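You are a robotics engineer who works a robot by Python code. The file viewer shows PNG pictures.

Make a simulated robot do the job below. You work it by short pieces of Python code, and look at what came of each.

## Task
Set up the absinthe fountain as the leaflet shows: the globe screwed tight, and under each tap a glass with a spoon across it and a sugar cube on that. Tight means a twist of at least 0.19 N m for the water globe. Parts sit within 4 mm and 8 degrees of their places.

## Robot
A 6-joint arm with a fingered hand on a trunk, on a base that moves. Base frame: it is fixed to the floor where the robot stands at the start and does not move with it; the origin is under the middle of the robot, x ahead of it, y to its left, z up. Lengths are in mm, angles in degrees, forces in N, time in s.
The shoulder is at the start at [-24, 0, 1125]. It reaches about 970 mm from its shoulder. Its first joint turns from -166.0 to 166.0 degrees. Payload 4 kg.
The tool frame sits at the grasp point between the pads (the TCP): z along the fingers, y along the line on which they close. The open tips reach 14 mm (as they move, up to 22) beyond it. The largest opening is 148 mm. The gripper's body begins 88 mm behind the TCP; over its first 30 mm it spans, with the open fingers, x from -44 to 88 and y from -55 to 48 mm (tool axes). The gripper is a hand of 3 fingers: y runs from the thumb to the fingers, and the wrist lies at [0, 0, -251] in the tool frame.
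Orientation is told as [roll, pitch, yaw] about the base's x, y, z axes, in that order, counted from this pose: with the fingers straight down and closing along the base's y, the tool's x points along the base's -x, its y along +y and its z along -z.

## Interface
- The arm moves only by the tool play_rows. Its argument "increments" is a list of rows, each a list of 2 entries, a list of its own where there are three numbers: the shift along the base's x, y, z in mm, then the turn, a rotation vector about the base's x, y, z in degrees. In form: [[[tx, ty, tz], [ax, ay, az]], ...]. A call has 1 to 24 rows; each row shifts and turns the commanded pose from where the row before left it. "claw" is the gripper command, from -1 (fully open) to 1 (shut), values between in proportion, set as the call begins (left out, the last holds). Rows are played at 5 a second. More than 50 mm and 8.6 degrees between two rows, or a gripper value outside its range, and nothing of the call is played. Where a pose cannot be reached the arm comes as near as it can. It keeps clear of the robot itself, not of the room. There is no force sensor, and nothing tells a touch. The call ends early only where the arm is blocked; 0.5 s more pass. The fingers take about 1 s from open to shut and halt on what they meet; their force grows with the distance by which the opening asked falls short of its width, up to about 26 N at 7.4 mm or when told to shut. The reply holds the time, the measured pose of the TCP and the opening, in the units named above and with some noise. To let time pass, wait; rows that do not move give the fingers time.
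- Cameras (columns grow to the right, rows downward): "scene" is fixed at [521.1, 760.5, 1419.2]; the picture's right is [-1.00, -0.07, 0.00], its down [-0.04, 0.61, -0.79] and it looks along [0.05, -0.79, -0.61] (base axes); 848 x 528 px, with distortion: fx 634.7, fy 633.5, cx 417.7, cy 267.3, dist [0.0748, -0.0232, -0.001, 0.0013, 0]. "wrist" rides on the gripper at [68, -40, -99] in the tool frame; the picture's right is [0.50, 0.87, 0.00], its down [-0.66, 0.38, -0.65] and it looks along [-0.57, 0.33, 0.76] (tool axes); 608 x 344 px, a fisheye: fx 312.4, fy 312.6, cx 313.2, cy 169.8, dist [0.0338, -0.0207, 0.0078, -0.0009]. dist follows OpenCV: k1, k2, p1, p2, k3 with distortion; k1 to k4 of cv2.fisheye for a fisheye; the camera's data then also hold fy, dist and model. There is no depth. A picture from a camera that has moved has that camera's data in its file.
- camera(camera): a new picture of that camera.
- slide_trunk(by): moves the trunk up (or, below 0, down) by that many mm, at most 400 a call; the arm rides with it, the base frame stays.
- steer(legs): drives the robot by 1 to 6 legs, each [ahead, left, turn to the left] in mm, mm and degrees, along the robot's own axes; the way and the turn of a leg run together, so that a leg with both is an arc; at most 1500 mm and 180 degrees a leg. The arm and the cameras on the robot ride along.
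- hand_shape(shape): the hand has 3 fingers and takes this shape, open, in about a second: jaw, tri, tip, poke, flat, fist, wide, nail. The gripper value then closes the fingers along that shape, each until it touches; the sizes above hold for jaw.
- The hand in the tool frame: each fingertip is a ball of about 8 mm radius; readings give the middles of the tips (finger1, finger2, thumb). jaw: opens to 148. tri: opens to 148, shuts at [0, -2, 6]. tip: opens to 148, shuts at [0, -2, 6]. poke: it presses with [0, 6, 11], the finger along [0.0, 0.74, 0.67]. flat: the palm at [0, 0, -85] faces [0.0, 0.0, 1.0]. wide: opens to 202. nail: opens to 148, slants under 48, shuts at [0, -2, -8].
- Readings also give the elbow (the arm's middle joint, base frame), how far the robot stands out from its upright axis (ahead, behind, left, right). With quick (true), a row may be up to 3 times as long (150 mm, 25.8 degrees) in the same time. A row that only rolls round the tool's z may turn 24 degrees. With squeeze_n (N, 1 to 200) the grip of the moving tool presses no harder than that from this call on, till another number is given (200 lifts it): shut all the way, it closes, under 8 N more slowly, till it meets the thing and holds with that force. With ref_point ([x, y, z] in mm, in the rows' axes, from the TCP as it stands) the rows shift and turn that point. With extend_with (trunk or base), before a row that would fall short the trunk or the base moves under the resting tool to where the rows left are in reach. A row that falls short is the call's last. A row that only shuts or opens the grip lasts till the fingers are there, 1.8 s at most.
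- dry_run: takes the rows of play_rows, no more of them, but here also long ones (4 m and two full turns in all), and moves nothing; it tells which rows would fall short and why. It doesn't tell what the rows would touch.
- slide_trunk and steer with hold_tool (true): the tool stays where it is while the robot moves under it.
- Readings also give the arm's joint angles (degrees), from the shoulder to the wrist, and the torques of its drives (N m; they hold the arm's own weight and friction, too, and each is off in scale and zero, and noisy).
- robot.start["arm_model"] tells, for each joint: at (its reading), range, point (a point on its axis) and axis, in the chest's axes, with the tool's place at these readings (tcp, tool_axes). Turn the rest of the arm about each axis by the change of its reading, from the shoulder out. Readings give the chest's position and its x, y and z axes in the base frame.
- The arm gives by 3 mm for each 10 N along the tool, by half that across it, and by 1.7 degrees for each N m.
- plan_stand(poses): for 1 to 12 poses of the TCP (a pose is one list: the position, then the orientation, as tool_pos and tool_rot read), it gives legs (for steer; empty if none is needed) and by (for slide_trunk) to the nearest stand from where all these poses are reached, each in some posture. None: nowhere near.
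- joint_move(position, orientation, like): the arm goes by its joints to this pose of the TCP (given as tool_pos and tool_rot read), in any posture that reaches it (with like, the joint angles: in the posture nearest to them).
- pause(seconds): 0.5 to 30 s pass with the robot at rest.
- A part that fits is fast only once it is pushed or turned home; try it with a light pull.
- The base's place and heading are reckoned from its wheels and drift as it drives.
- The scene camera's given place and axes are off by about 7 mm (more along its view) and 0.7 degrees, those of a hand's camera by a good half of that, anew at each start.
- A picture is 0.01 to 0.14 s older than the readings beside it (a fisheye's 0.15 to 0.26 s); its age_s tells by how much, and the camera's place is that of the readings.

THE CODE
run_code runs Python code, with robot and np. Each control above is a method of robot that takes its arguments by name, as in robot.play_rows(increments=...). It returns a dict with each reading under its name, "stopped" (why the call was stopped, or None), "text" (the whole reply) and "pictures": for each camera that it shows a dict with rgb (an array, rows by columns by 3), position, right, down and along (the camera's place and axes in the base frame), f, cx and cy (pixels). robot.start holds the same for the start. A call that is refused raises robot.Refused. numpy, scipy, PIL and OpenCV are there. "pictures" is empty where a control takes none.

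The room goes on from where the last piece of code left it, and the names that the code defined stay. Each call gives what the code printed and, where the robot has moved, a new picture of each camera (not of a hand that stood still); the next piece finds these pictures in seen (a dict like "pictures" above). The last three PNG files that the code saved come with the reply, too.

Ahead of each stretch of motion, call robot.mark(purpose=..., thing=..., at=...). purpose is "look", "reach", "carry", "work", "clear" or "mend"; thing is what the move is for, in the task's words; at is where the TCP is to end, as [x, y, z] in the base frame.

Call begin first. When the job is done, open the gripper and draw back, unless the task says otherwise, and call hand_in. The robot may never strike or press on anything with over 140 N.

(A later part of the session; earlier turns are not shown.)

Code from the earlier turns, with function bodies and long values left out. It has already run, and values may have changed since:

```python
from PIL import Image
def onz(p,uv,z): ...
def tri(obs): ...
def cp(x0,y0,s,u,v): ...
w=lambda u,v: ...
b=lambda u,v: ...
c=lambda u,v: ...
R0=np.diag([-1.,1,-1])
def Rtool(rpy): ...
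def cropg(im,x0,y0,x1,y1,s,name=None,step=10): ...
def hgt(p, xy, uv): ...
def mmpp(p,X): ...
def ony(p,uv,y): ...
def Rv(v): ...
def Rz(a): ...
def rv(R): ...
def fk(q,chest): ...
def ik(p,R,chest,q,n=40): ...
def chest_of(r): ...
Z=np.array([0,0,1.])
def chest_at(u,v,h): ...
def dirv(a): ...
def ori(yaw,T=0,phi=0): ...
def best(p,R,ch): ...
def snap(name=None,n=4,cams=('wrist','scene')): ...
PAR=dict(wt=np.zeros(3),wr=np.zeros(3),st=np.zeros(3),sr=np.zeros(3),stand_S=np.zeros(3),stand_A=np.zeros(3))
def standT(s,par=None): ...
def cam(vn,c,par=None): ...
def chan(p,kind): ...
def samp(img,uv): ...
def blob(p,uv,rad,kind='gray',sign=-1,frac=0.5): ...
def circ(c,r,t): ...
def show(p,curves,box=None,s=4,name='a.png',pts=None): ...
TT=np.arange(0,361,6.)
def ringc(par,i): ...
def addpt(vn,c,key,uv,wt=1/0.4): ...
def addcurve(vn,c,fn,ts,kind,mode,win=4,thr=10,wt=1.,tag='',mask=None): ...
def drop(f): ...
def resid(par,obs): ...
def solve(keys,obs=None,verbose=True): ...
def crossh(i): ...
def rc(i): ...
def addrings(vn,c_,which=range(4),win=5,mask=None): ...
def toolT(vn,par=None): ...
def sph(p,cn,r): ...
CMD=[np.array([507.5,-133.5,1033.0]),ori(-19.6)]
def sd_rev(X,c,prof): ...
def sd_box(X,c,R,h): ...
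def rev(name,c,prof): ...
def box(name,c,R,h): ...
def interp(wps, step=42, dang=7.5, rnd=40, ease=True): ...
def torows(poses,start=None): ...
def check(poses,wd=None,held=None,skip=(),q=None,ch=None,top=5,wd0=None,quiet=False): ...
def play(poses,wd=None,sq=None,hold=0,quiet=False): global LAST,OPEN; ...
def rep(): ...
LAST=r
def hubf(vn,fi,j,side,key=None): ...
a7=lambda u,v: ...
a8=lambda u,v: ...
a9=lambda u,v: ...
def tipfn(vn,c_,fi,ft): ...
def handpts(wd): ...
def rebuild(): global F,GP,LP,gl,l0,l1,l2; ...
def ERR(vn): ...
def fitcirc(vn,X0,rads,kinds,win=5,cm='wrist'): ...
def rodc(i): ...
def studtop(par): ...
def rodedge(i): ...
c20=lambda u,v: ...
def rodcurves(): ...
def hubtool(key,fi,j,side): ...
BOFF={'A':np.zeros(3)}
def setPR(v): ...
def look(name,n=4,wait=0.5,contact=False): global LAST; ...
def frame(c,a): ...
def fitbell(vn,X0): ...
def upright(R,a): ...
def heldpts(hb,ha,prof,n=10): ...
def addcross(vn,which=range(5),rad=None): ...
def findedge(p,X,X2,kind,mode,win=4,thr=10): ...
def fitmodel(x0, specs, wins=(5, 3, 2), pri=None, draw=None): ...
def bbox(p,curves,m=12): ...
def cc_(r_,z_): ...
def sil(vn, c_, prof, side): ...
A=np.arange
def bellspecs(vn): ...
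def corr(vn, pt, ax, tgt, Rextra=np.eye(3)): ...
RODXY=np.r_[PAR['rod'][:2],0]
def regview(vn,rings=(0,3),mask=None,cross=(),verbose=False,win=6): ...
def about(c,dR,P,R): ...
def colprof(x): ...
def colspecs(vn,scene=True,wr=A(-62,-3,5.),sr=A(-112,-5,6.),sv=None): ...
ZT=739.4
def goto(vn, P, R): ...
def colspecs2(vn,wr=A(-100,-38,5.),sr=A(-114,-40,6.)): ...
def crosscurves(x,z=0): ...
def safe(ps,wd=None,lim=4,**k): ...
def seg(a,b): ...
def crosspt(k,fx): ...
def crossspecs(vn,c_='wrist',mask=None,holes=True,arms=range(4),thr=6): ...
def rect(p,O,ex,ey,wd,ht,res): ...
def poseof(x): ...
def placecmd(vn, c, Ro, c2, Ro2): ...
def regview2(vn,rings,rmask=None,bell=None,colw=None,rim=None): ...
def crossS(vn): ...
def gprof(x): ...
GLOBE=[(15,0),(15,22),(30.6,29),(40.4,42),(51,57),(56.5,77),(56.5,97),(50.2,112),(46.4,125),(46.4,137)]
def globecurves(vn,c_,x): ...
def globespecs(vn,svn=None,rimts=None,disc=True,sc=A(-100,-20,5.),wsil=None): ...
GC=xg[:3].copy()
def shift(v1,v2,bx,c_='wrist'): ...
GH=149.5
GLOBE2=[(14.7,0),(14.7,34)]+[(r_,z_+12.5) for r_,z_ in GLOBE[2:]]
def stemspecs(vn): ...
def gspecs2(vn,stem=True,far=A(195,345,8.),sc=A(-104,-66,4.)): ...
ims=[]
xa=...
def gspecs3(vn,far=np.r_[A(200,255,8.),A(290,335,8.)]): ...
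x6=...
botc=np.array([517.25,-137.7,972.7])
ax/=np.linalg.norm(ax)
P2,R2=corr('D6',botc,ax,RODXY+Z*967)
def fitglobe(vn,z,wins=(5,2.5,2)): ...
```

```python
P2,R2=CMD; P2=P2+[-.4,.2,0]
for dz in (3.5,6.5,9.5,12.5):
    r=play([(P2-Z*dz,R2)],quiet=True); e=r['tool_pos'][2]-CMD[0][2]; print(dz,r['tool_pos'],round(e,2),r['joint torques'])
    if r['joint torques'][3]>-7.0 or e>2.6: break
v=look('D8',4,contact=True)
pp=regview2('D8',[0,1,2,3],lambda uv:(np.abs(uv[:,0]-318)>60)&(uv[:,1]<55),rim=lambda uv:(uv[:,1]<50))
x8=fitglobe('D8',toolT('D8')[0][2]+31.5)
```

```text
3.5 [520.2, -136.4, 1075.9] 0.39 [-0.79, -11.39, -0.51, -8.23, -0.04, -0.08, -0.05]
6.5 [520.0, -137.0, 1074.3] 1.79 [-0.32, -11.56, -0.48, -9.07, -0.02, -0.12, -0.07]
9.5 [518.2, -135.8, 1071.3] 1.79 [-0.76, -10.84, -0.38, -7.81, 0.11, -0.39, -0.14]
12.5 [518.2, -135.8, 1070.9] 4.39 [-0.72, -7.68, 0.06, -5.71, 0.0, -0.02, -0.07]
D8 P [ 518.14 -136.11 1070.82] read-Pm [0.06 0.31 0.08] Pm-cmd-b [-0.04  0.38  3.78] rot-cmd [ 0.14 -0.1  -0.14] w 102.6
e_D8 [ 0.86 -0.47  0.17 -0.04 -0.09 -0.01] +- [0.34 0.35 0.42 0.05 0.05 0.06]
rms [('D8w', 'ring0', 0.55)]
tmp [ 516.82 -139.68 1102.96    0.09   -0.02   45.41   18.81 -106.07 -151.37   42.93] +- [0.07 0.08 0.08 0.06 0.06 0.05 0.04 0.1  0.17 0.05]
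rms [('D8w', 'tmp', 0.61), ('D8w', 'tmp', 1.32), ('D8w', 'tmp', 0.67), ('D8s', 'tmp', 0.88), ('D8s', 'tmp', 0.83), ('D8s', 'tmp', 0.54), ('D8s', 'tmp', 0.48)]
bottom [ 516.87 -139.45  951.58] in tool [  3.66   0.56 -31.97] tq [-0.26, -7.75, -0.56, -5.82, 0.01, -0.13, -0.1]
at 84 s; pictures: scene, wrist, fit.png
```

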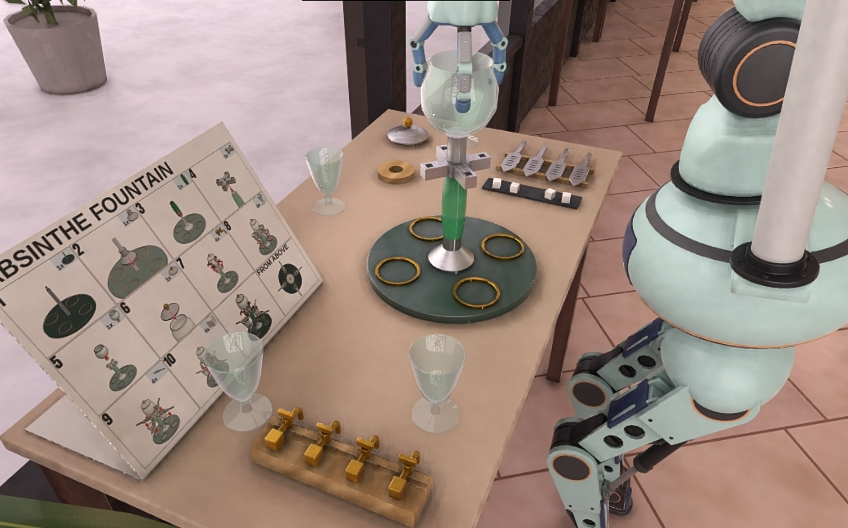

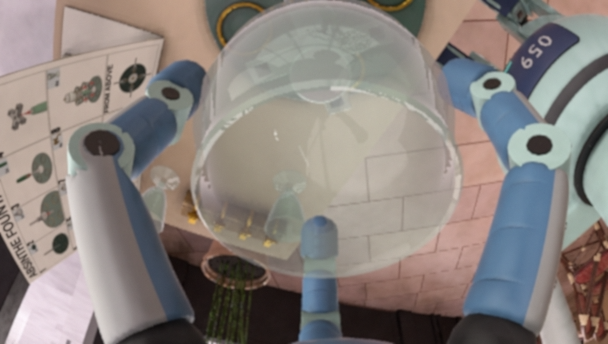

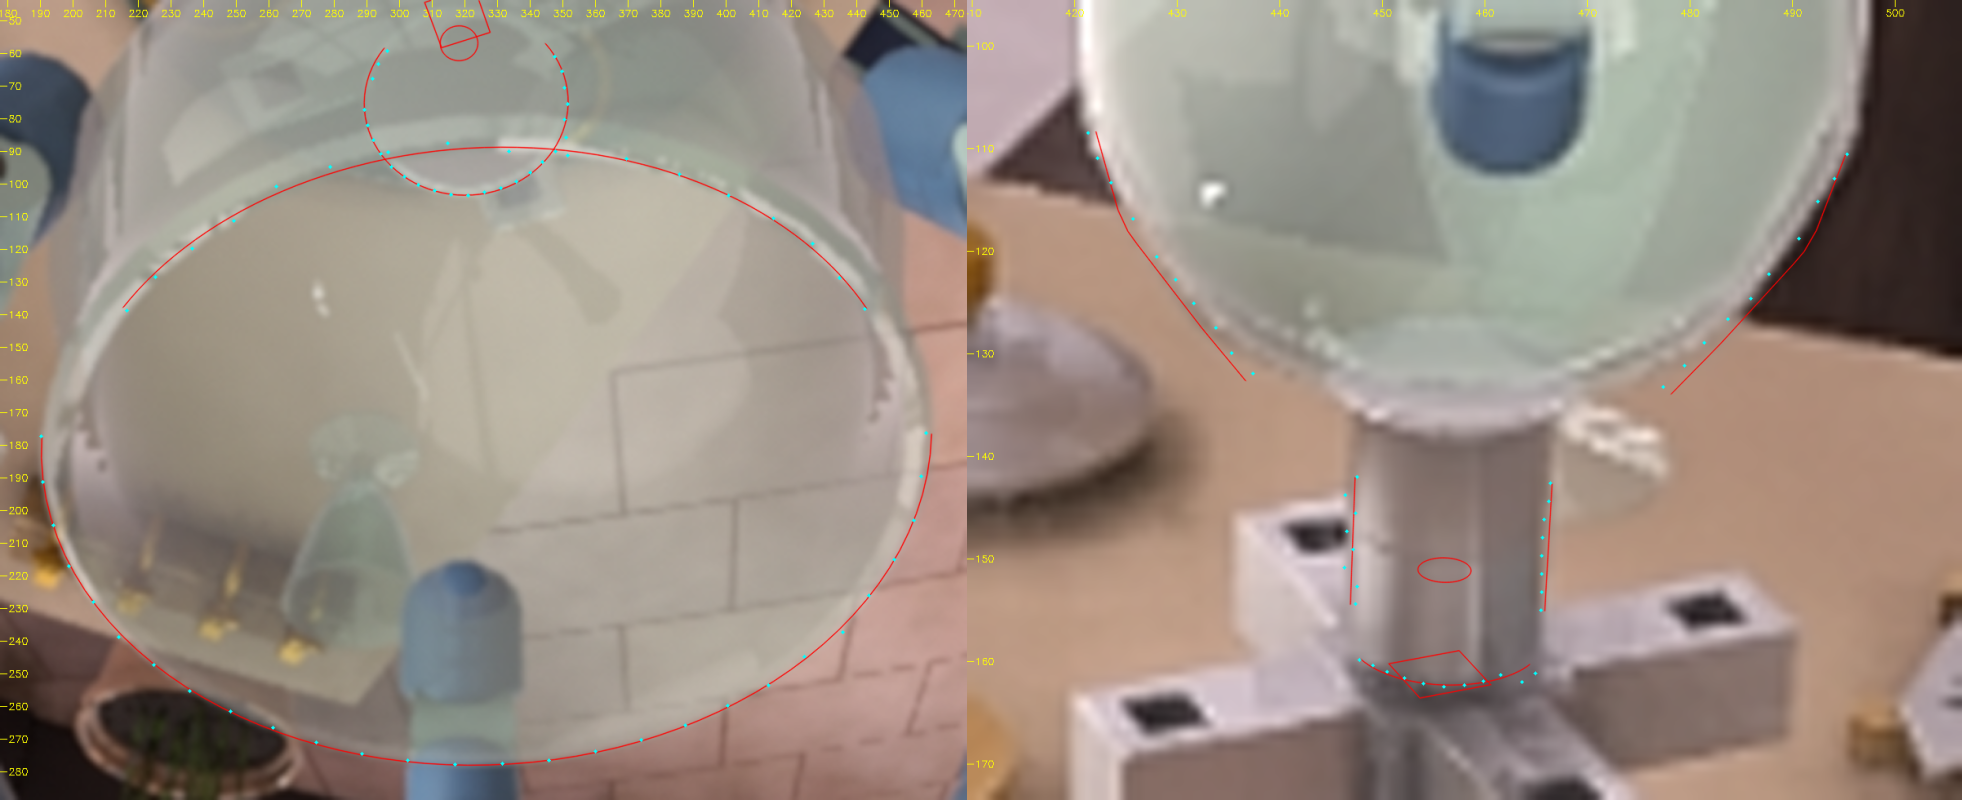

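```python
def screwrows(total,step,dz,c0):
    n=int(np.ceil(abs(total)/step)); P_,R_=CMD
    return [about(c0,Rz(total*(i+1)/n),P_+Z*dz*(i+1)/n,R_) for i in range(n)]
c0=CMD[0]+(x8[:3]+[.4,.1,0]-toolT('D8')[0]); c0[2]=0; print(c0)
ps=screwrows(-165,8.4,0.3,c0); check(ps,103,wd0=103,top=2)
robot.mark(purpose='work',thing='water globe',at=ps[-1][0].tolist())
play(ps,0,sq=5); v=look('D9',4,wait=0,contact=True)
x9=fitglobe('D9',toolT('D9')[0][2]+31.5)
```

```text
[ 516.62 -138.51    0.  ]
n 20 ikerr 0.1 qend [-15.  -1.   0. 120.  -2.  53.   5.] maxdq [0. 0. 0. 0. 0. 1. 8.] min|J6| 53.0
  clear [('rod', (100.0, 0, 11)), ('crossA', (102.2, 0, 11))]
t 88.7 pos [516.7, -143.4, 1068.6] err [ 1.02 -1.53  1.79] [-0.04 -0.03 -0.2 ] w 105.1 q [-14.5, -1.2, 0.0, 120.1, -2.3, 53.8, 5.2] 
   tq [-0.07, -8.77, -0.36, -6.17, 0.13, 0.15, -0.17] tips [[54.5, 33.0, 6.0], [-50.3, 29.9, 5.6], [-0.2, -61.9, 6.5]]
D9 P [ 516.69 -143.36 1068.53] read-Pm [ 0.01 -0.04  0.07] Pm-cmd-b [ 1.24 -0.51  1.18] rot-cmd [-0.02 -0.11 -0.19] w 105.1
tmp [ 516.81 -140.16 1101.78    0.13   -0.03   45.38   18.86 -106.13 -151.18   42.96] +- [0.07 0.08 0.09 0.06 0.05 0.05 0.04 0.1  0.17 0.05]
rms [('D9w', 'tmp', 0.74), ('D9w', 'tmp', 0.8), ('D9s', 'tmp', 0.84), ('D9s', 'tmp', 0.77), ('D9s', 'tmp', 0.47), ('D9s', 'tmp', 0.65)]
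bottom [ 516.88 -139.81  950.61] in tool [  3.2   -0.41 -33.25] tq [-0.07, -8.77, -0.36, -6.17, 0.13, 0.15, -0.17]
at 89 s; pictures: scene, wrist, fit.png
```

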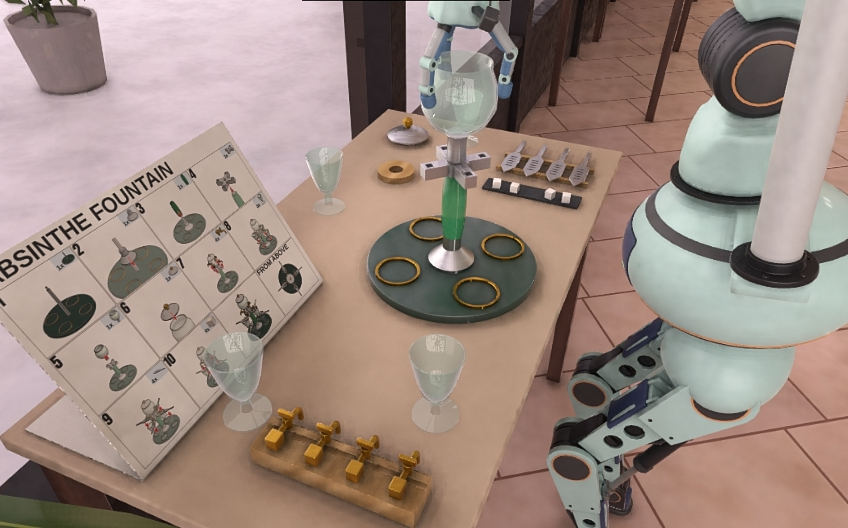

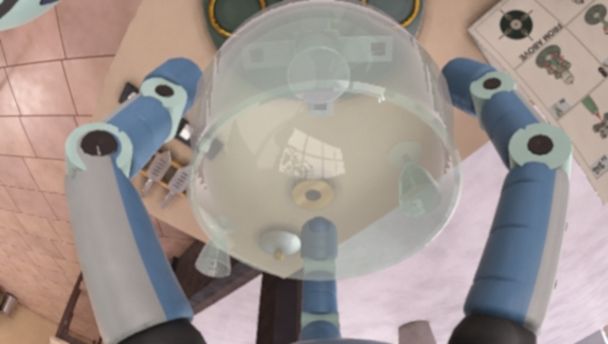

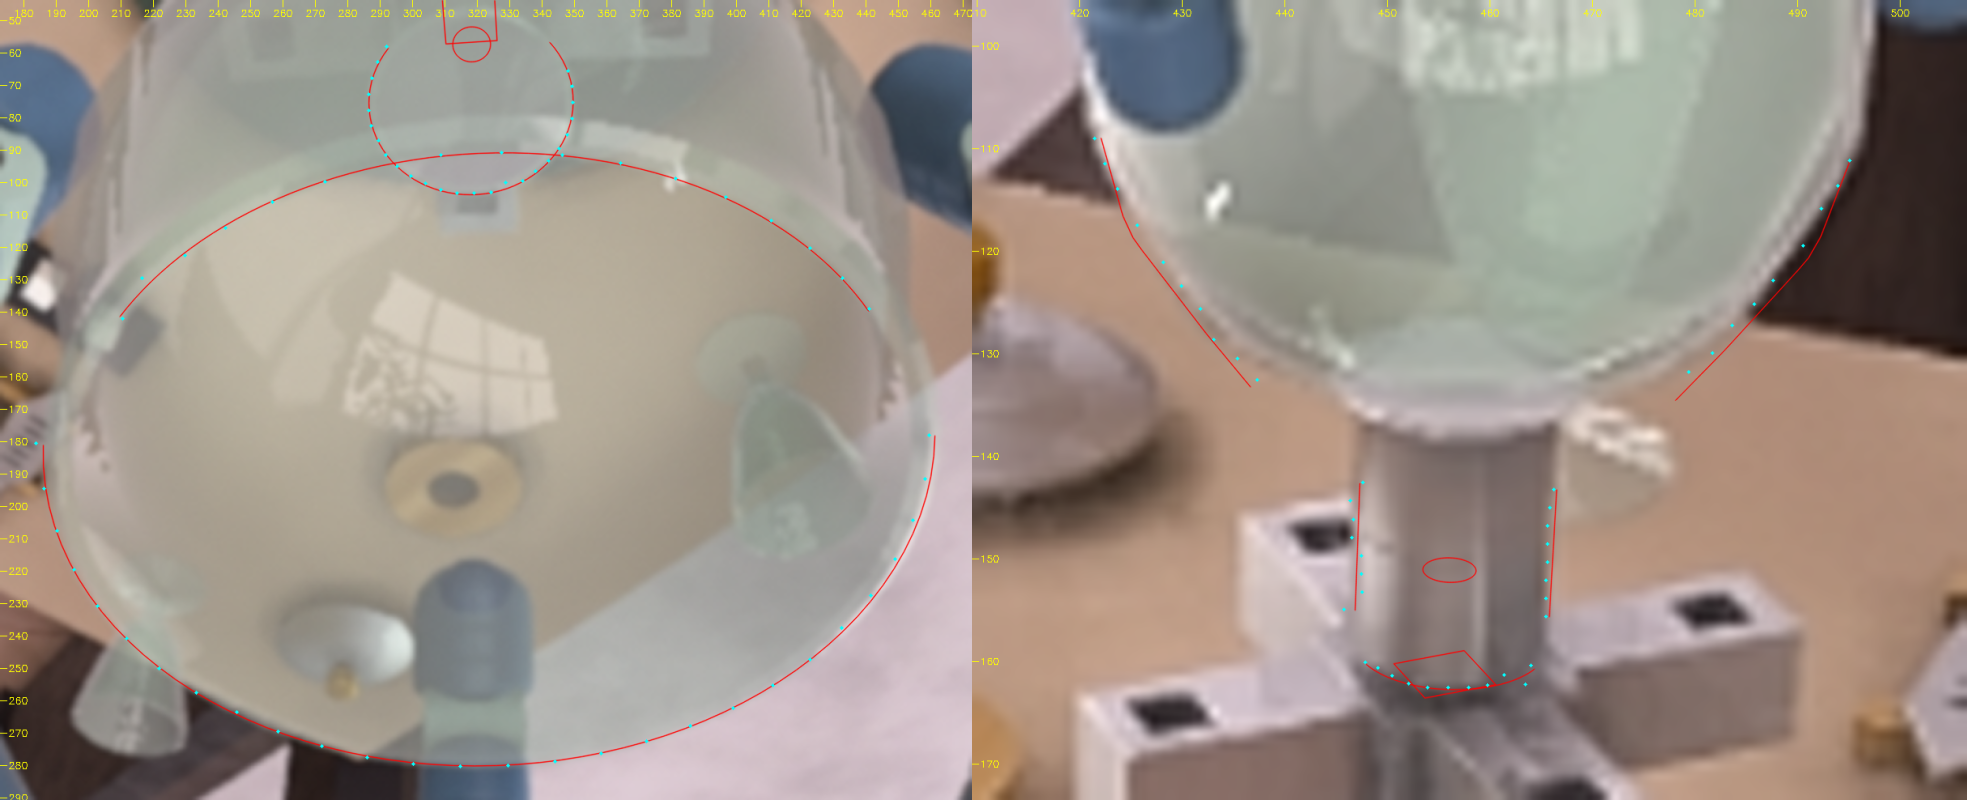

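```python
ps=screwrows(-158,8.4,-0.8,c0); check(ps,103,wd0=103,top=1)
play(ps); v=look('D10',4,wait=0,contact=True)
for a,b_ in (('D7','D8'),('D8','D9'),('D9','D10'),('D8','D10')): print(a,b_,shift(a,b_,(438,124,476,142),'scene'),shift(a,b_,(420,150,445,180),'scene'))
```

```text
n 19 ikerr 0.0 qend [-16.  -1.   0. 121.  -3.  53. 164.] maxdq [0. 0. 0. 0. 0. 0. 8.] min|J6| 53.0
  clear [('rod', (98.9, 15, 11))]
t 92.9 pos [517.1, -135.7, 1069.1] err [ 0.87 -0.67  3.09] [-0.21  0.2  -0.3 ] w 104.5 q [-15.8, -1.2, 0.0, 120.3, -2.8, 53.7, 165.0] 
   tq [-1.58, -10.46, -0.29, -8.18, 0.73, -0.26, -0.08] tips [[54.8, 32.0, 5.7], [-50.3, 30.1, 4.7], [0.3, -61.1, 5.6]]
D10 P [ 516.26 -136.86 1068.6 ] read-Pm [0.84 1.16 0.5 ] Pm-cmd-b [ 0.25 -0.84  2.06] rot-cmd [-0.22  0.25 -0.33] w 104.5
D7 D8 (array([0.23, 4.84], dtype=float32), 0.849) (array([-0.02, -0.02], dtype=float32), 0.999)
D8 D9 (array([0.02, 0.24], dtype=float32), 0.967) (array([0.01, 0.02], dtype=float32), 0.999)
D9 D10 (array([0.14, 0.57], dtype=float32), 0.906) (array([0.01, 0.  ], dtype=float32), 1.0)
D8 D10 (array([0.08, 0.53], dtype=float32), 0.981) (array([0.03, 0.02], dtype=float32), 0.999)
at 93 s; pictures: scene, wrist
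```

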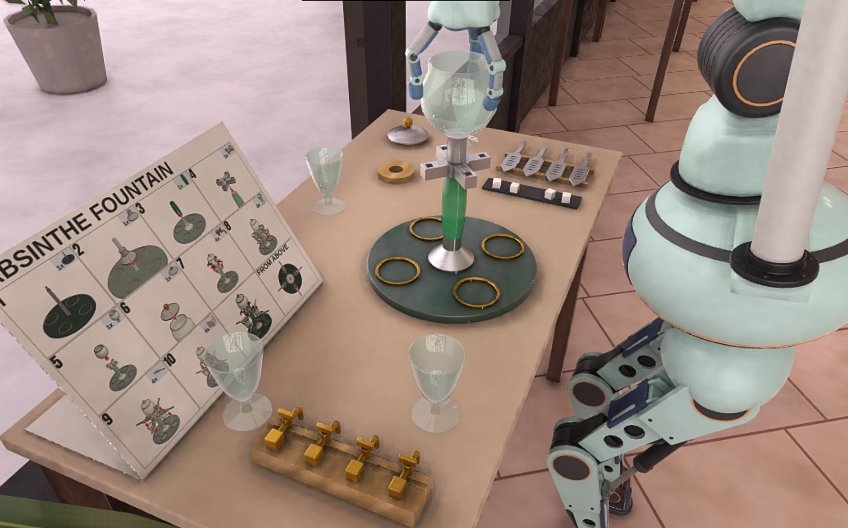

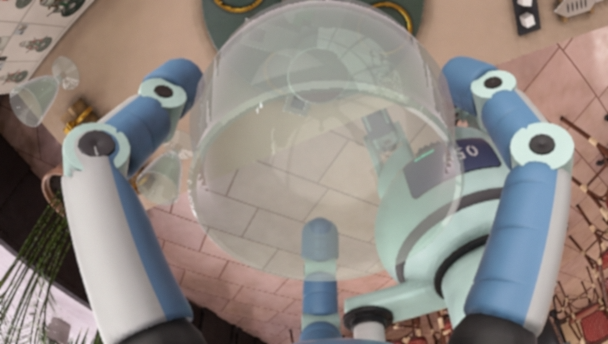

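```python
def yawof(R): M=R@R0; return np.degrees(np.arctan2(M[1,0],M[0,0]))
def roll(total,step=22):
    n=int(np.ceil(abs(total)/step+.6)); wgt=np.ones(n); wgt[0]=wgt[-1]=.7; a=np.cumsum(wgt)/wgt.sum()*total; P_,R_=CMD
    return [(P_.copy(),R_@Rz(-x)) for x in a]
rev('globe',[*RODXY[:2],949.5],GLOBE2)
Pc=np.r_[RODXY[:2],1101-45]-BOFF['A']-[.6,-.3,0]; y0=yawof(CMD[1])
ps=[((CMD[0]+Pc)/2,ori(y0+4)),(Pc,ori(y0+12))]
robot.mark(purpose='work',thing='water globe',at=Pc.tolist())
play([],130,hold=1,quiet=True)
sv=list(CMD); CMD[:]=ps[-1]; ps+=roll(313); CMD[:]=sv
check(ps,130,wd0=130,top=2); print(robot.dry_run(increments=torows(ps))['text'])
play(ps,130); play([],0,sq=5,hold=1)
play(roll(-324,17)); v=look('D11',4,wait=0,contact=True)
print(shift('D10','D11',(438,124,476,142),'scene'),shift('D8','D11',(438,124,476,142),'scene'),shift('D8','D11',(420,150,445,180),'scene'))
```

```text
n 17 ikerr 0.1 qend [ -15.    0.    0.  121.   -3.   51. -161.] maxdq [ 0.  1.  0.  1.  0.  1. 22.] min|J6| 51.0
  clear [('globe', (4.2, 14, 26)), ('crossB', (92.6, 3, 11))]
every row is in reach
fingertips at the last pose, as now bent (base frame): [[460.0, -184.0, 1051.0], [508.0, -65.0, 1051.0], [586.0, -166.0, 1051.0]]
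t 98.0 pos [518.6, -139.3, 1055.9] err [ 1.38 -1.12  0.44] [ 0.06 -0.13  0.2 ] w 130.3 q [-15.1, 0.0, 0.0, 121.0, -2.6, 51.7, -161.4] 
   tq [-0.29, -10.8, -0.34, -7.42, 0.04, 0.1, -0.05] tips [[63.5, 37.0, 6.2], [-64.4, 37.8, 5.3], [-0.2, -73.6, 5.6]]
t 99.7 pos [517.8, -139.0, 1057.1] err [ 0.58 -0.82  1.64] [ 0.09 -0.04 -0.  ] w 107.0 q [-15.1, 0.0, 0.0, 121.1, -2.6, 51.7, -161.1] 
   tq [-0.35, -10.89, -0.36, -7.56, 0.06, -0.19, -0.13] tips [[53.5, 30.6, 6.6], [-52.7, 30.0, 6.3], [0.1, -61.1, 6.3]]
t 104.2 pos [518.6, -140.1, 1056.0] err [ 1.38 -1.92  0.54] [-0.07 -0.12 -0.5 ] w 106.8 q [-15.1, -0.1, 0.0, 121.2, -2.7, 51.5, 163.3] 
   tq [-0.94, -12.16, 0.09, -8.66, 0.06, -0.37, -0.06] tips [[53.5, 30.6, 6.6], [-53.7, 32.1, 5.8], [-0.1, -60.8, 6.1]]
D11 P [ 518.06 -139.41 1055.66] read-Pm [ 0.54 -0.69  0.34] Pm-cmd-b [ 1.06 -0.25 -0.34] rot-cmd [-0.11 -0.14 -0.41] w 106.8
(array([0.04, 0.44], dtype=float32), 0.984) (array([0.4 , 1.42], dtype=float32), 0.741) (array([0.04, 0.05], dtype=float32), 0.998)
at 104 s; pictures: scene, wrist
```

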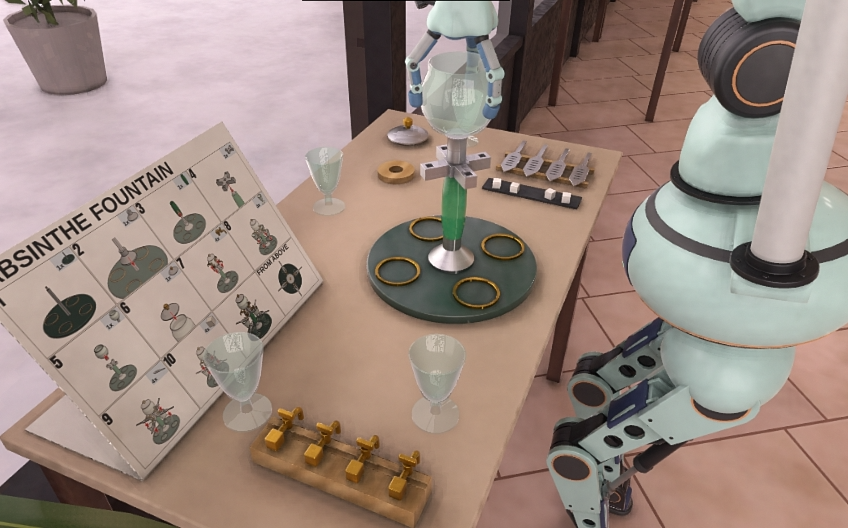

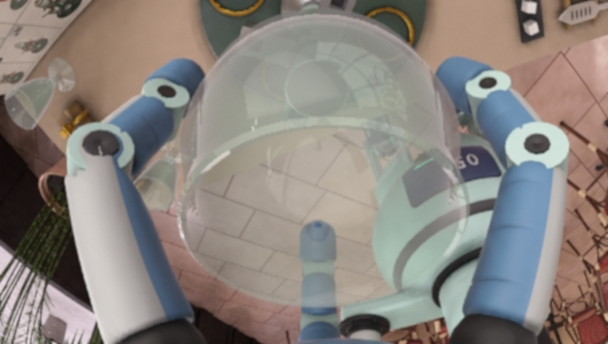

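```python
def stroke(chunks,sq=5):
    play([],130,hold=1,quiet=True); play(roll(324),130,quiet=True); play([],0,sq=sq,hold=1,quiet=True)
    for a in chunks:
        r=play(roll(-a,17),quiet=True); lag=rv(Rtool(r['tool_rot'])@CMD[1].T)[2]; print(a,'J7',r['joint angles'][6],'tq',r['joint torques'][6],'lag',round(lag,2),r['fingertips'])
        if abs(r['joint torques'][6]+.09)>.17: return True
    return False
t=stroke([162,162]); v=look('D12',4,wait=0,contact=True)
print(t,shift('D11','D12',(438,124,476,142),'scene'),shift('D8','D12',(420,150,445,180),'scene'))
Image.fromarray(np.hstack([cropg(cam(k,'scene')['rgb'],435,120,480,180,10) for k in('D8','D10','D11','D12')])).save('a.png')
```

```text
162 J7 1.7 tq -0.03 lag -0.6 [[53.7, 30.1, 5.4], [-53.9, 29.7, 5.7], [0.6, -62.6, 5.5]]
162 J7 162.8 tq -0.08 lag -0.2 [[53.7, 30.1, 5.4], [-53.0, 30.1, 6.5], [0.7, -61.7, 6.3]]
D12 P [ 517.02 -139.16 1056.41] read-Pm [-0.42  0.06 -0.41] Pm-cmd-b [0.03 0.   0.41] rot-cmd [ 0.14  0.23 -0.19] w 106.8
False (array([0.18, 0.68], dtype=float32), 0.948) (array([0.01, 0.05], dtype=float32), 0.999)
at 116 s; pictures: scene, wrist, a.png
```

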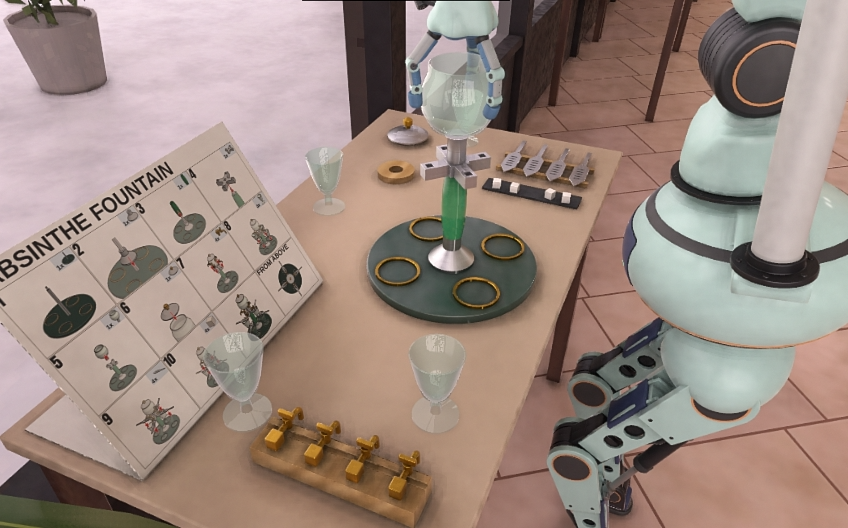

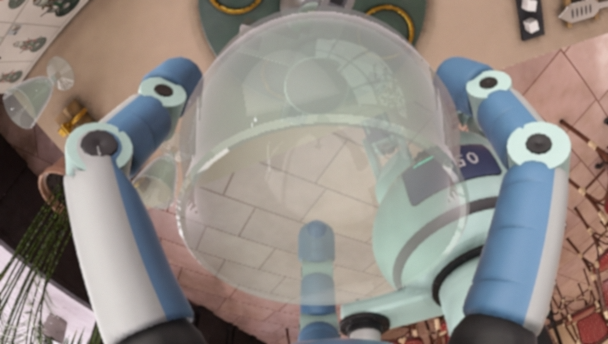

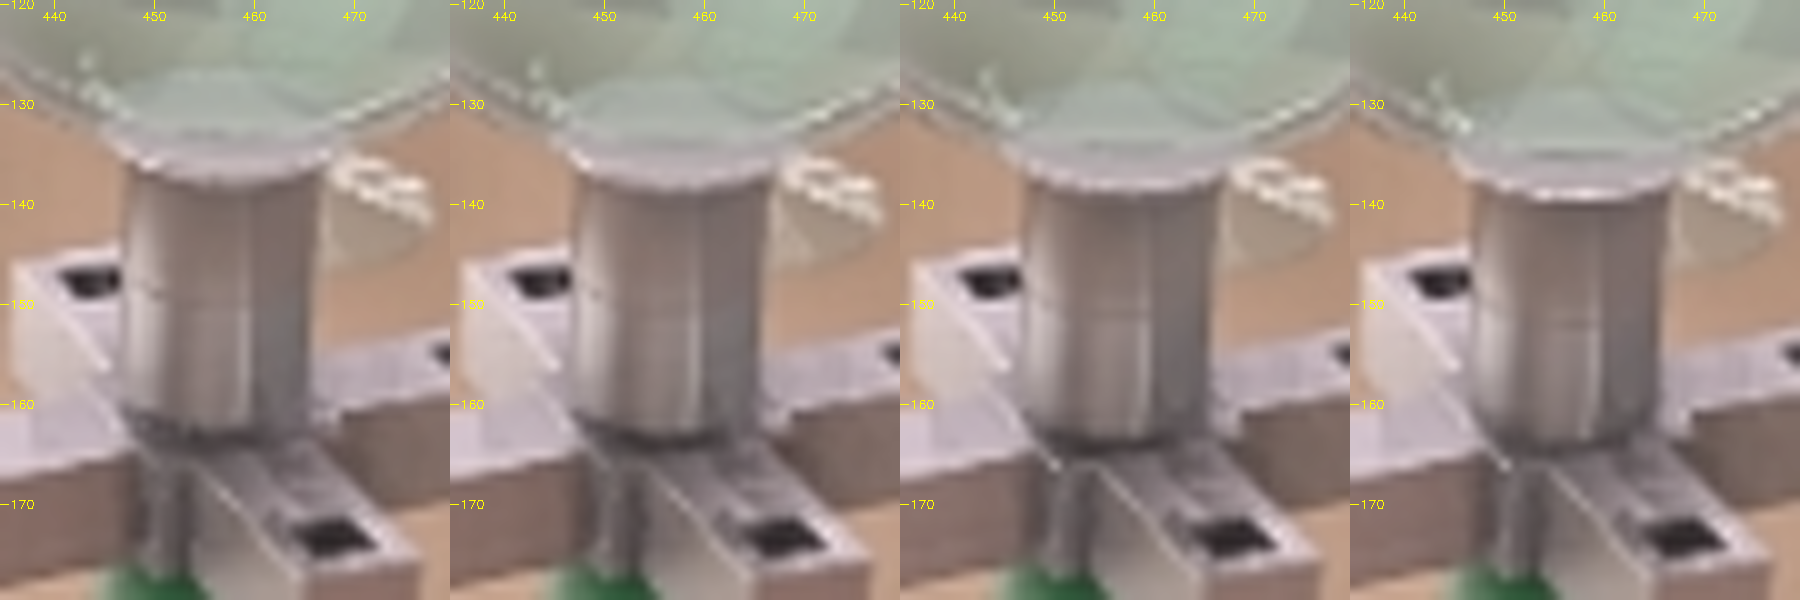

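```python
t=stroke([108,72,72,72]); v=look('D13',4,wait=0,contact=True)
print(t,shift('D12','D13',(438,124,476,142),'scene'),shift('D8','D13',(420,150,445,180),'scene'),LAST['joint torques'])
Image.fromarray(np.hstack([cropg(cam(k,'scene')['rgb'],435,120,480,180,10) for k in('D8','D11','D12','D13')])).save('a.png')
```

```text
108 J7 -53.4 tq 0.22 lag 0.3 [[54.3, 28.8, 6.1], [-51.2, 30.1, 6.0], [-0.1, -61.1, 6.2]]
D13 P [ 518.39 -139.41 1056.99] read-Pm [ 0.71  0.41 -0.89] Pm-cmd-b [ 1.4  -0.25  0.99] rot-cmd [-0.03 -0.    0.31] w 104.6
True (array([0.02, 0.4 ], dtype=float32), 0.862) (array([0.  , 0.03], dtype=float32), 0.999) [-0.66, -10.45, 0.06, -7.54, 0.69, 0.14, 0.22]
at 125 s; pictures: scene, wrist, a.png
```

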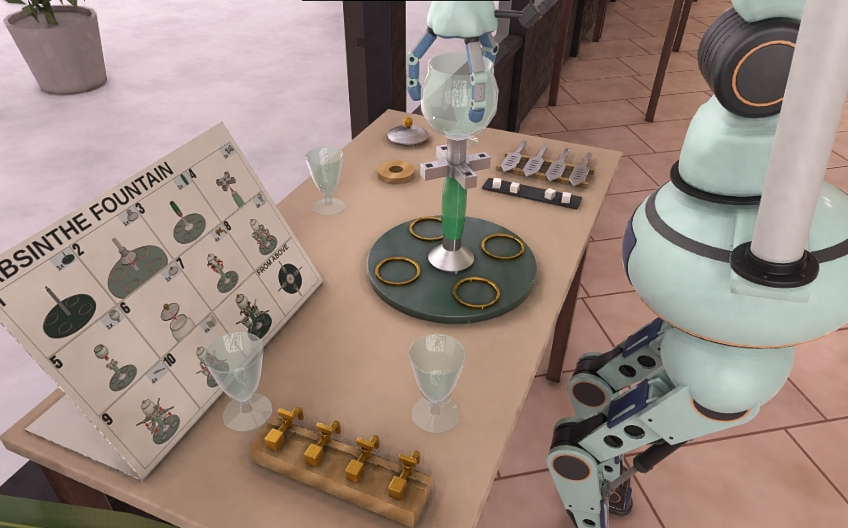

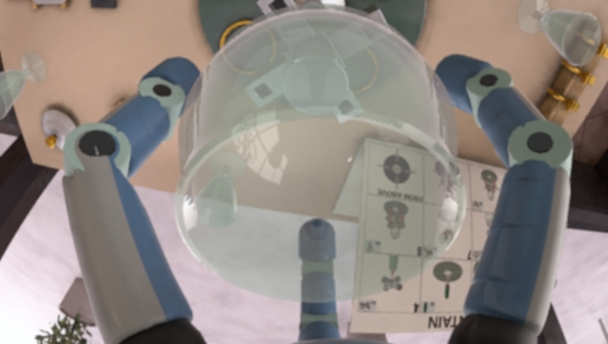

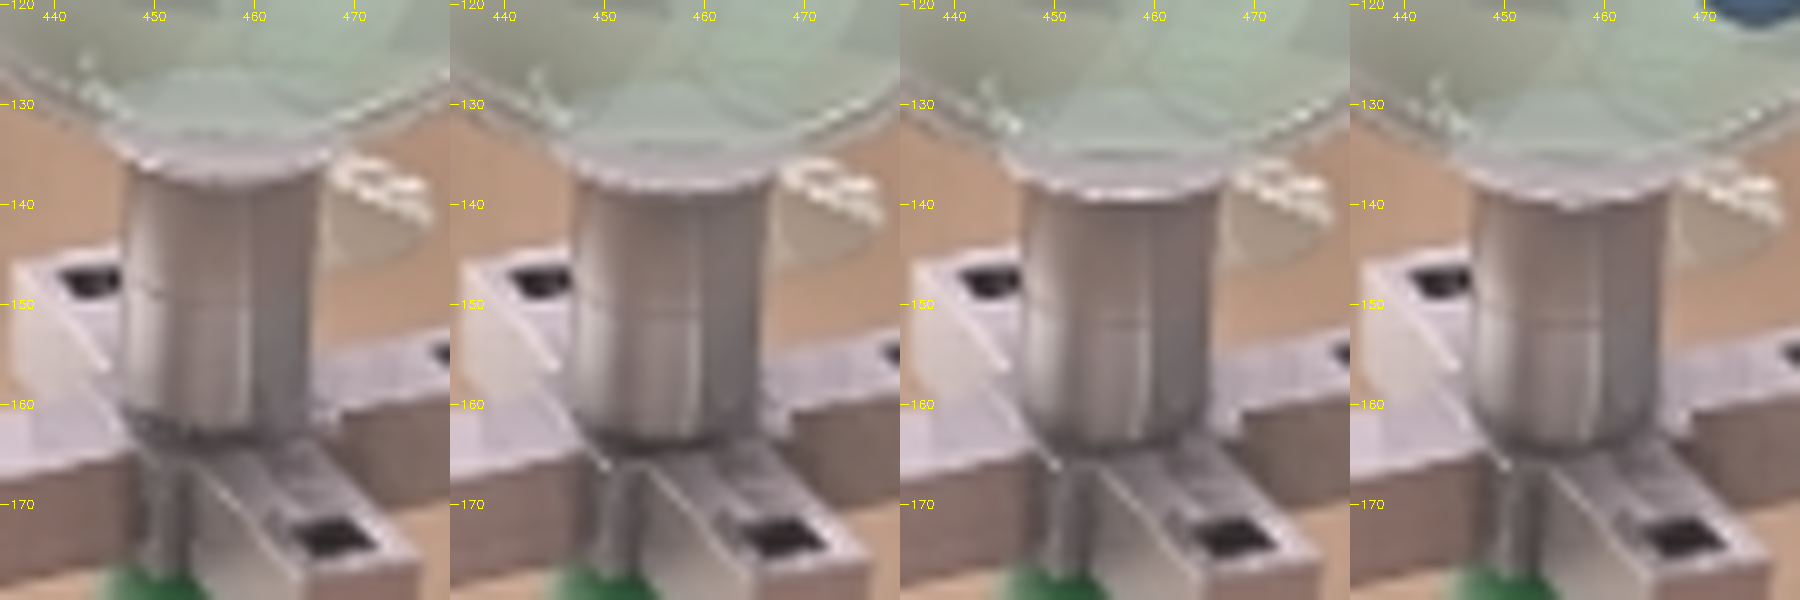

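```python
r=play(roll(-10,4),0,sq=8); print(rv(Rtool(r['tool_rot'])@CMD[1].T))
v=look('D14',4,contact=True); print(LAST['joint torques'],shift('D13','D14',(438,124,476,142),'scene'),shift('D8','D14',(420,150,445,180),'scene'),shift('D8','D14',(452,275,500,308),'scene'))
```

```text
t 126.1 pos [518.7, -138.8, 1056.2] err [ 1.48 -0.62  0.74] [ 0.21 -0.09  1.2 ] w 104.4 q [-15.0, -0.1, 0.0, 121.1, -2.3, 51.7, -44.5] 
   tq [-0.29, -11.08, -0.08, -7.54, 0.57, -0.04, 0.58] tips [[53.5, 27.3, 6.0], [-50.6, 31.1, 5.9], [-0.5, -61.3, 5.9]]
[ 0.21 -0.09  1.2 ]
D14 P [ 518.19 -138.59 1056.53] read-Pm [ 0.51 -0.21 -0.33] Pm-cmd-b [1.2  0.57 0.53] rot-cmd [ 0.22 -0.04  1.3 ] w 105.2
[-0.03, -10.5, -0.59, -7.55, 0.48, -0.04, 0.67] (array([0.04, 0.09], dtype=float32), 0.984) (array([-0.02,  0.  ], dtype=float32), 0.999) (array([-0.04,  0.01], dtype=float32), 0.998)
at 127 s; pictures: scene, wrist
```

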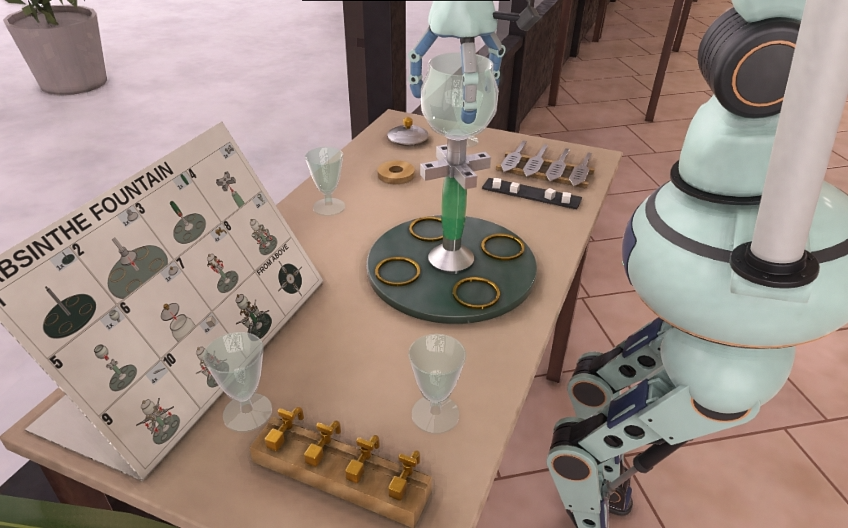

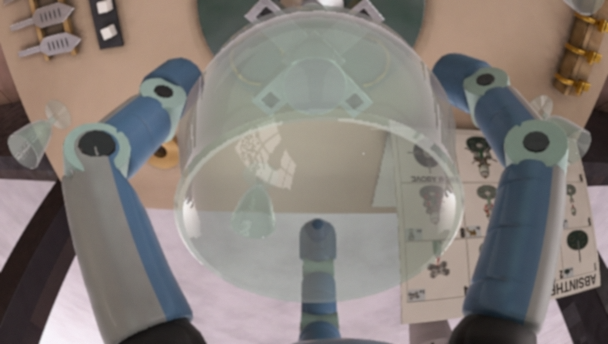

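```python
a=cropg(cam('D14','scene')['rgb'],378,110,438,155,14); b_=cropg(cam('B2','wrist')['rgb'],40,0,180,115,6); c_=cropg(cam('B1','wrist')['rgb'],80,0,200,85,7)
Image.fromarray(a).save('a.png'); Image.fromarray(b_).save('b.png'); Image.fromarray(c_).save('c.png')
```

```text
at 127 s; pictures: a.png, b.png, c.png
```

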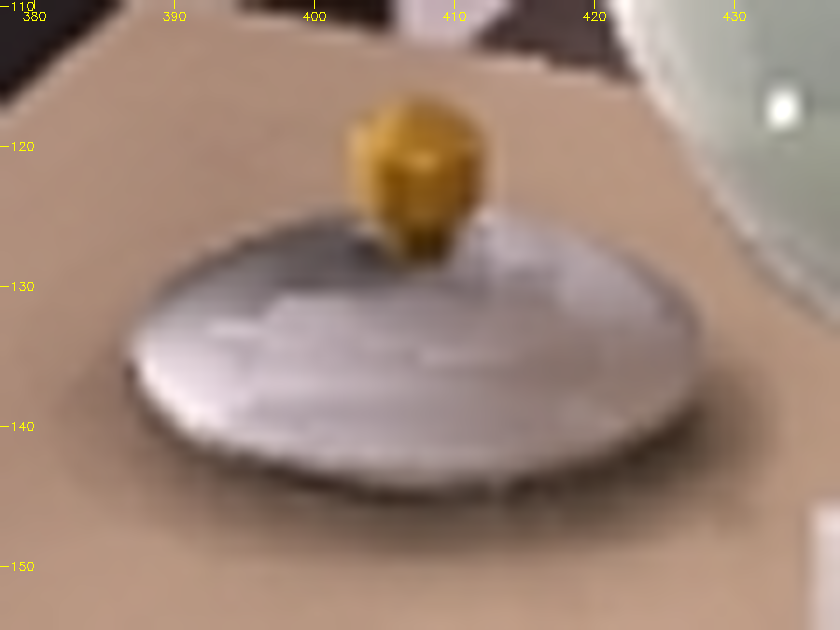

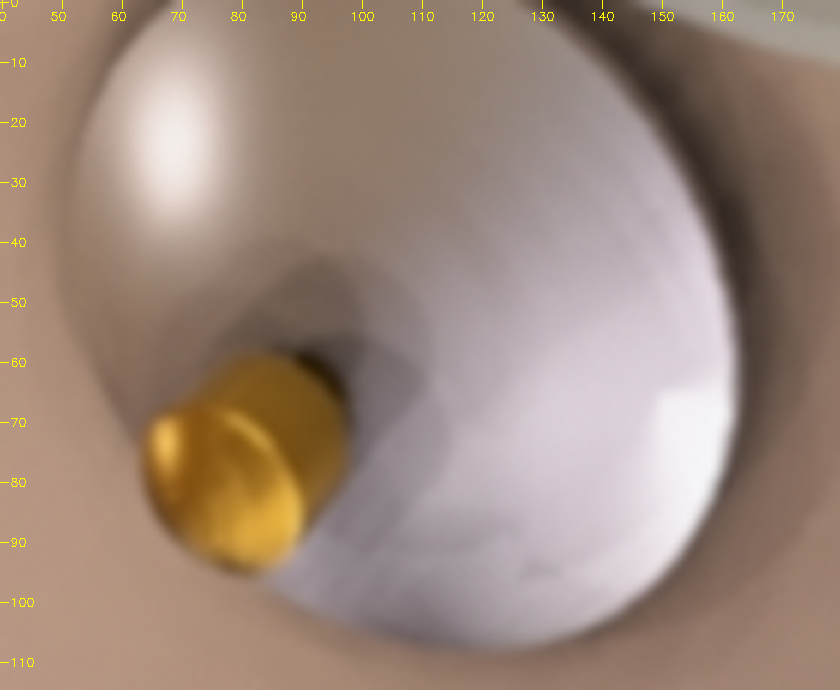

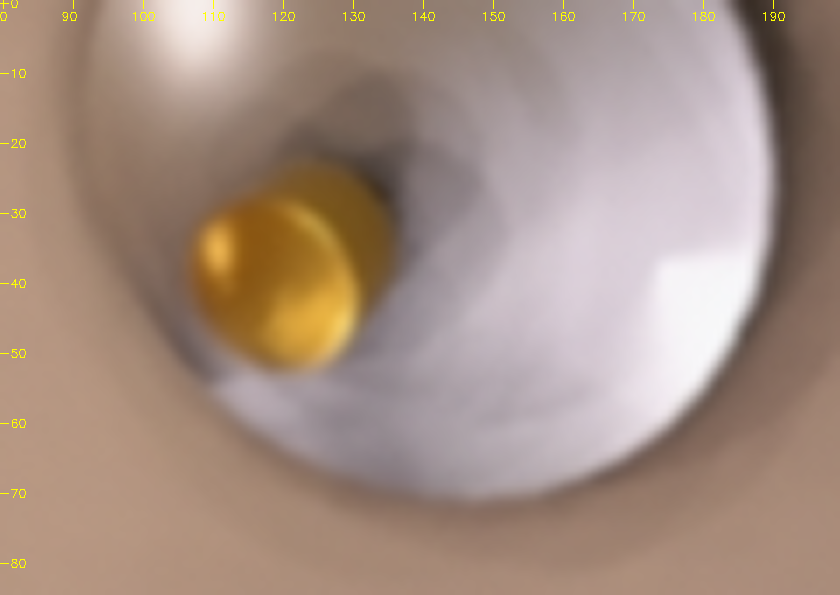

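```python
k=tri([(cam('D14','scene'),(407.4,119.3)),(cam('B2','wrist'),(77,81)),(cam('B1','wrist'),(118.7,40.3))]); print(k)
K=k[0]
S=[(vn,'wrist',lambda x,t:circ([x[0],x[1],x[3]],x[4],t),ts,'gray',0,6,None) for vn,ts in(('B1',A(-50,110,8.)),('B2',A(-20,120,8.)))]+[('D14','scene',lambda x,t:circ([x[0],x[1],x[3]],x[4],t),A(-10,160,10.),'gray',0,8,None)]
S+=[(vn,'wrist',lambda x,t:circ(x[:3],x[5],t),A(-150,10,15.),'gold',0,6,None) for vn in('B1','B2')]
xl=fitmodel([*K,750,48,11],S,wins=(5,3,2),pri=[3,3,3,6,3,2])
for T in (4,8,12):
    Rl=ori(-75,T,132); Pl=xl[:3]-Z*7-Rl@[0,0,6]; print(T,best(Pl,Rl,chest_of(LAST)),best(Pl+Z*60,Rl,chest_of(LAST)))
```

```text
(array([ 631.98, -640.22,  786.7 ]), [array([-0.2,  0.1]), array([0.1, 0.4]), array([-0.6, -0.4])])
tmp [ 631.53 -642.3   784.45  748.12   49.22   10.49] +- [0.2  0.4  0.5  0.49 0.2  0.27]
rms [('B1w', 'tmp', 0.79), ('B2w', 'tmp', 0.45), ('B1w', 'tmp', 0.48)]
4 (array([ 27.79,  78.54,   0.  ,  25.33,   3.82,  65.44, -63.62]), np.float64(0.1304889859772305)) (array([ 28.09,  70.99,   0.  ,  31.11,   3.83,  67.22, -63.81]), np.float64(0.013025430407007063))
8 (array([ 27.77,  71.55,   0.  ,  40.6 ,   4.24,  53.17, -64.31]), np.float64(0.1855073332338233)) (array([ 28.07,  65.09,   0.  ,  43.88,   4.17,  56.36, -64.37]), np.float64(0.029915010833044174))
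12 (array([ 27.73,  67.53,   0.  ,  49.96,   4.75,  43.85, -64.92]), np.float64(0.01943444157072267)) (array([ 28.04,  61.18,   0.  ,  52.76,   4.6 ,  47.41, -64.91]), np.float64(0.004988835202042981))
at 127 s; pictures: none, as the robot has not moved
```

```python
rev('globe',[*RODXY[:2],948.3],[(r_,z_+(1.5 if z_>30 else 0)) for r_,z_ in GLOBE2])
LID=[(42,0),(42,6),(49,6.1),(49,9),(25,22),(6,27),(6,32),(11,33),(11,46),(5,49)]; rev('lid',[*xl[:2],ZT],LID)
Rl=ori(-85,7,132); Pl=np.r_[xl[:2],778.5]-Rl@[0,0,6]-BOFF['A']
P_,R_=CMD
ps1=interp([(P_+Z*85,R_)],step=42)[:-1]
ps=interp([(P_+Z*88,R_),([570,-330,1120],ori(-63,2,132)),([625,-600,900],Rl),(Pl+Z*50,Rl)],rnd=50)
safe(ps[:6],130,wd0=130,top=2); safe(ps[6:],50,wd0=130,q=check(ps[:6],quiet=True)[0][-1],top=4)
robot.mark(purpose='clear',thing='water globe',at=(P_+Z*88).tolist())
play([],130,hold=1,quiet=True); play(ps[:6],quiet=True)
robot.mark(purpose='reach',thing='lid',at=Pl.tolist())
play(ps[6:],50); v=look('E1')
show(cam('E1','wrist'),[circ(xl[:3],10.5,TT),circ([*xl[:2],xl[3]],xl[4],TT)],[170,0,470,200],5)
```

```text
n 6 ikerr 0.0 qend [  2.   3.   0. 103.  -0.  64. -53.] maxdq [5. 3. 0. 4. 1. 6. 3.] min|J6| 52.0
  clear [('globe', (11.1, 0, 23)), ('crossA', (114.5, 0, 35))]
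n 13 ikerr 0.1 qend [ 28.  67.   0.  41.   4.  58. -54.] maxdq [4. 7. 0. 9. 1. 3. 2.] min|J6| 53.0
  clear [('glassB', (27.0, 12, 27)), ('lid', (36.3, 12, 35)), ('globe', (51.4, 0, 11)), ('table', (75.7, 12, 35))]
t 132.7 pos [632.4, -639.8, 835.9] err [1.13 0.97 1.98] [ 0.18  0.04 -0.2 ] w 50.6 q [28.0, 67.2, 0.0, 40.6, 4.2, 58.7, -54.1] 
   tq [1.3, -26.17, -0.16, -7.88, -0.05, -0.08, -0.07] tips [[29.5, 15.9, 6.0], [-29.0, 15.4, 6.5], [0.2, -33.6, 6.3]]
E1 P [ 631.83 -640.58  835.43] read-Pm [0.13 0.37 0.36] Pm-cmd-b [1.12 1.69 1.39] rot-cmd [ 0.09  0.01 -0.13] w 50.6
at 133 s; pictures: scene, wrist, a.png
```

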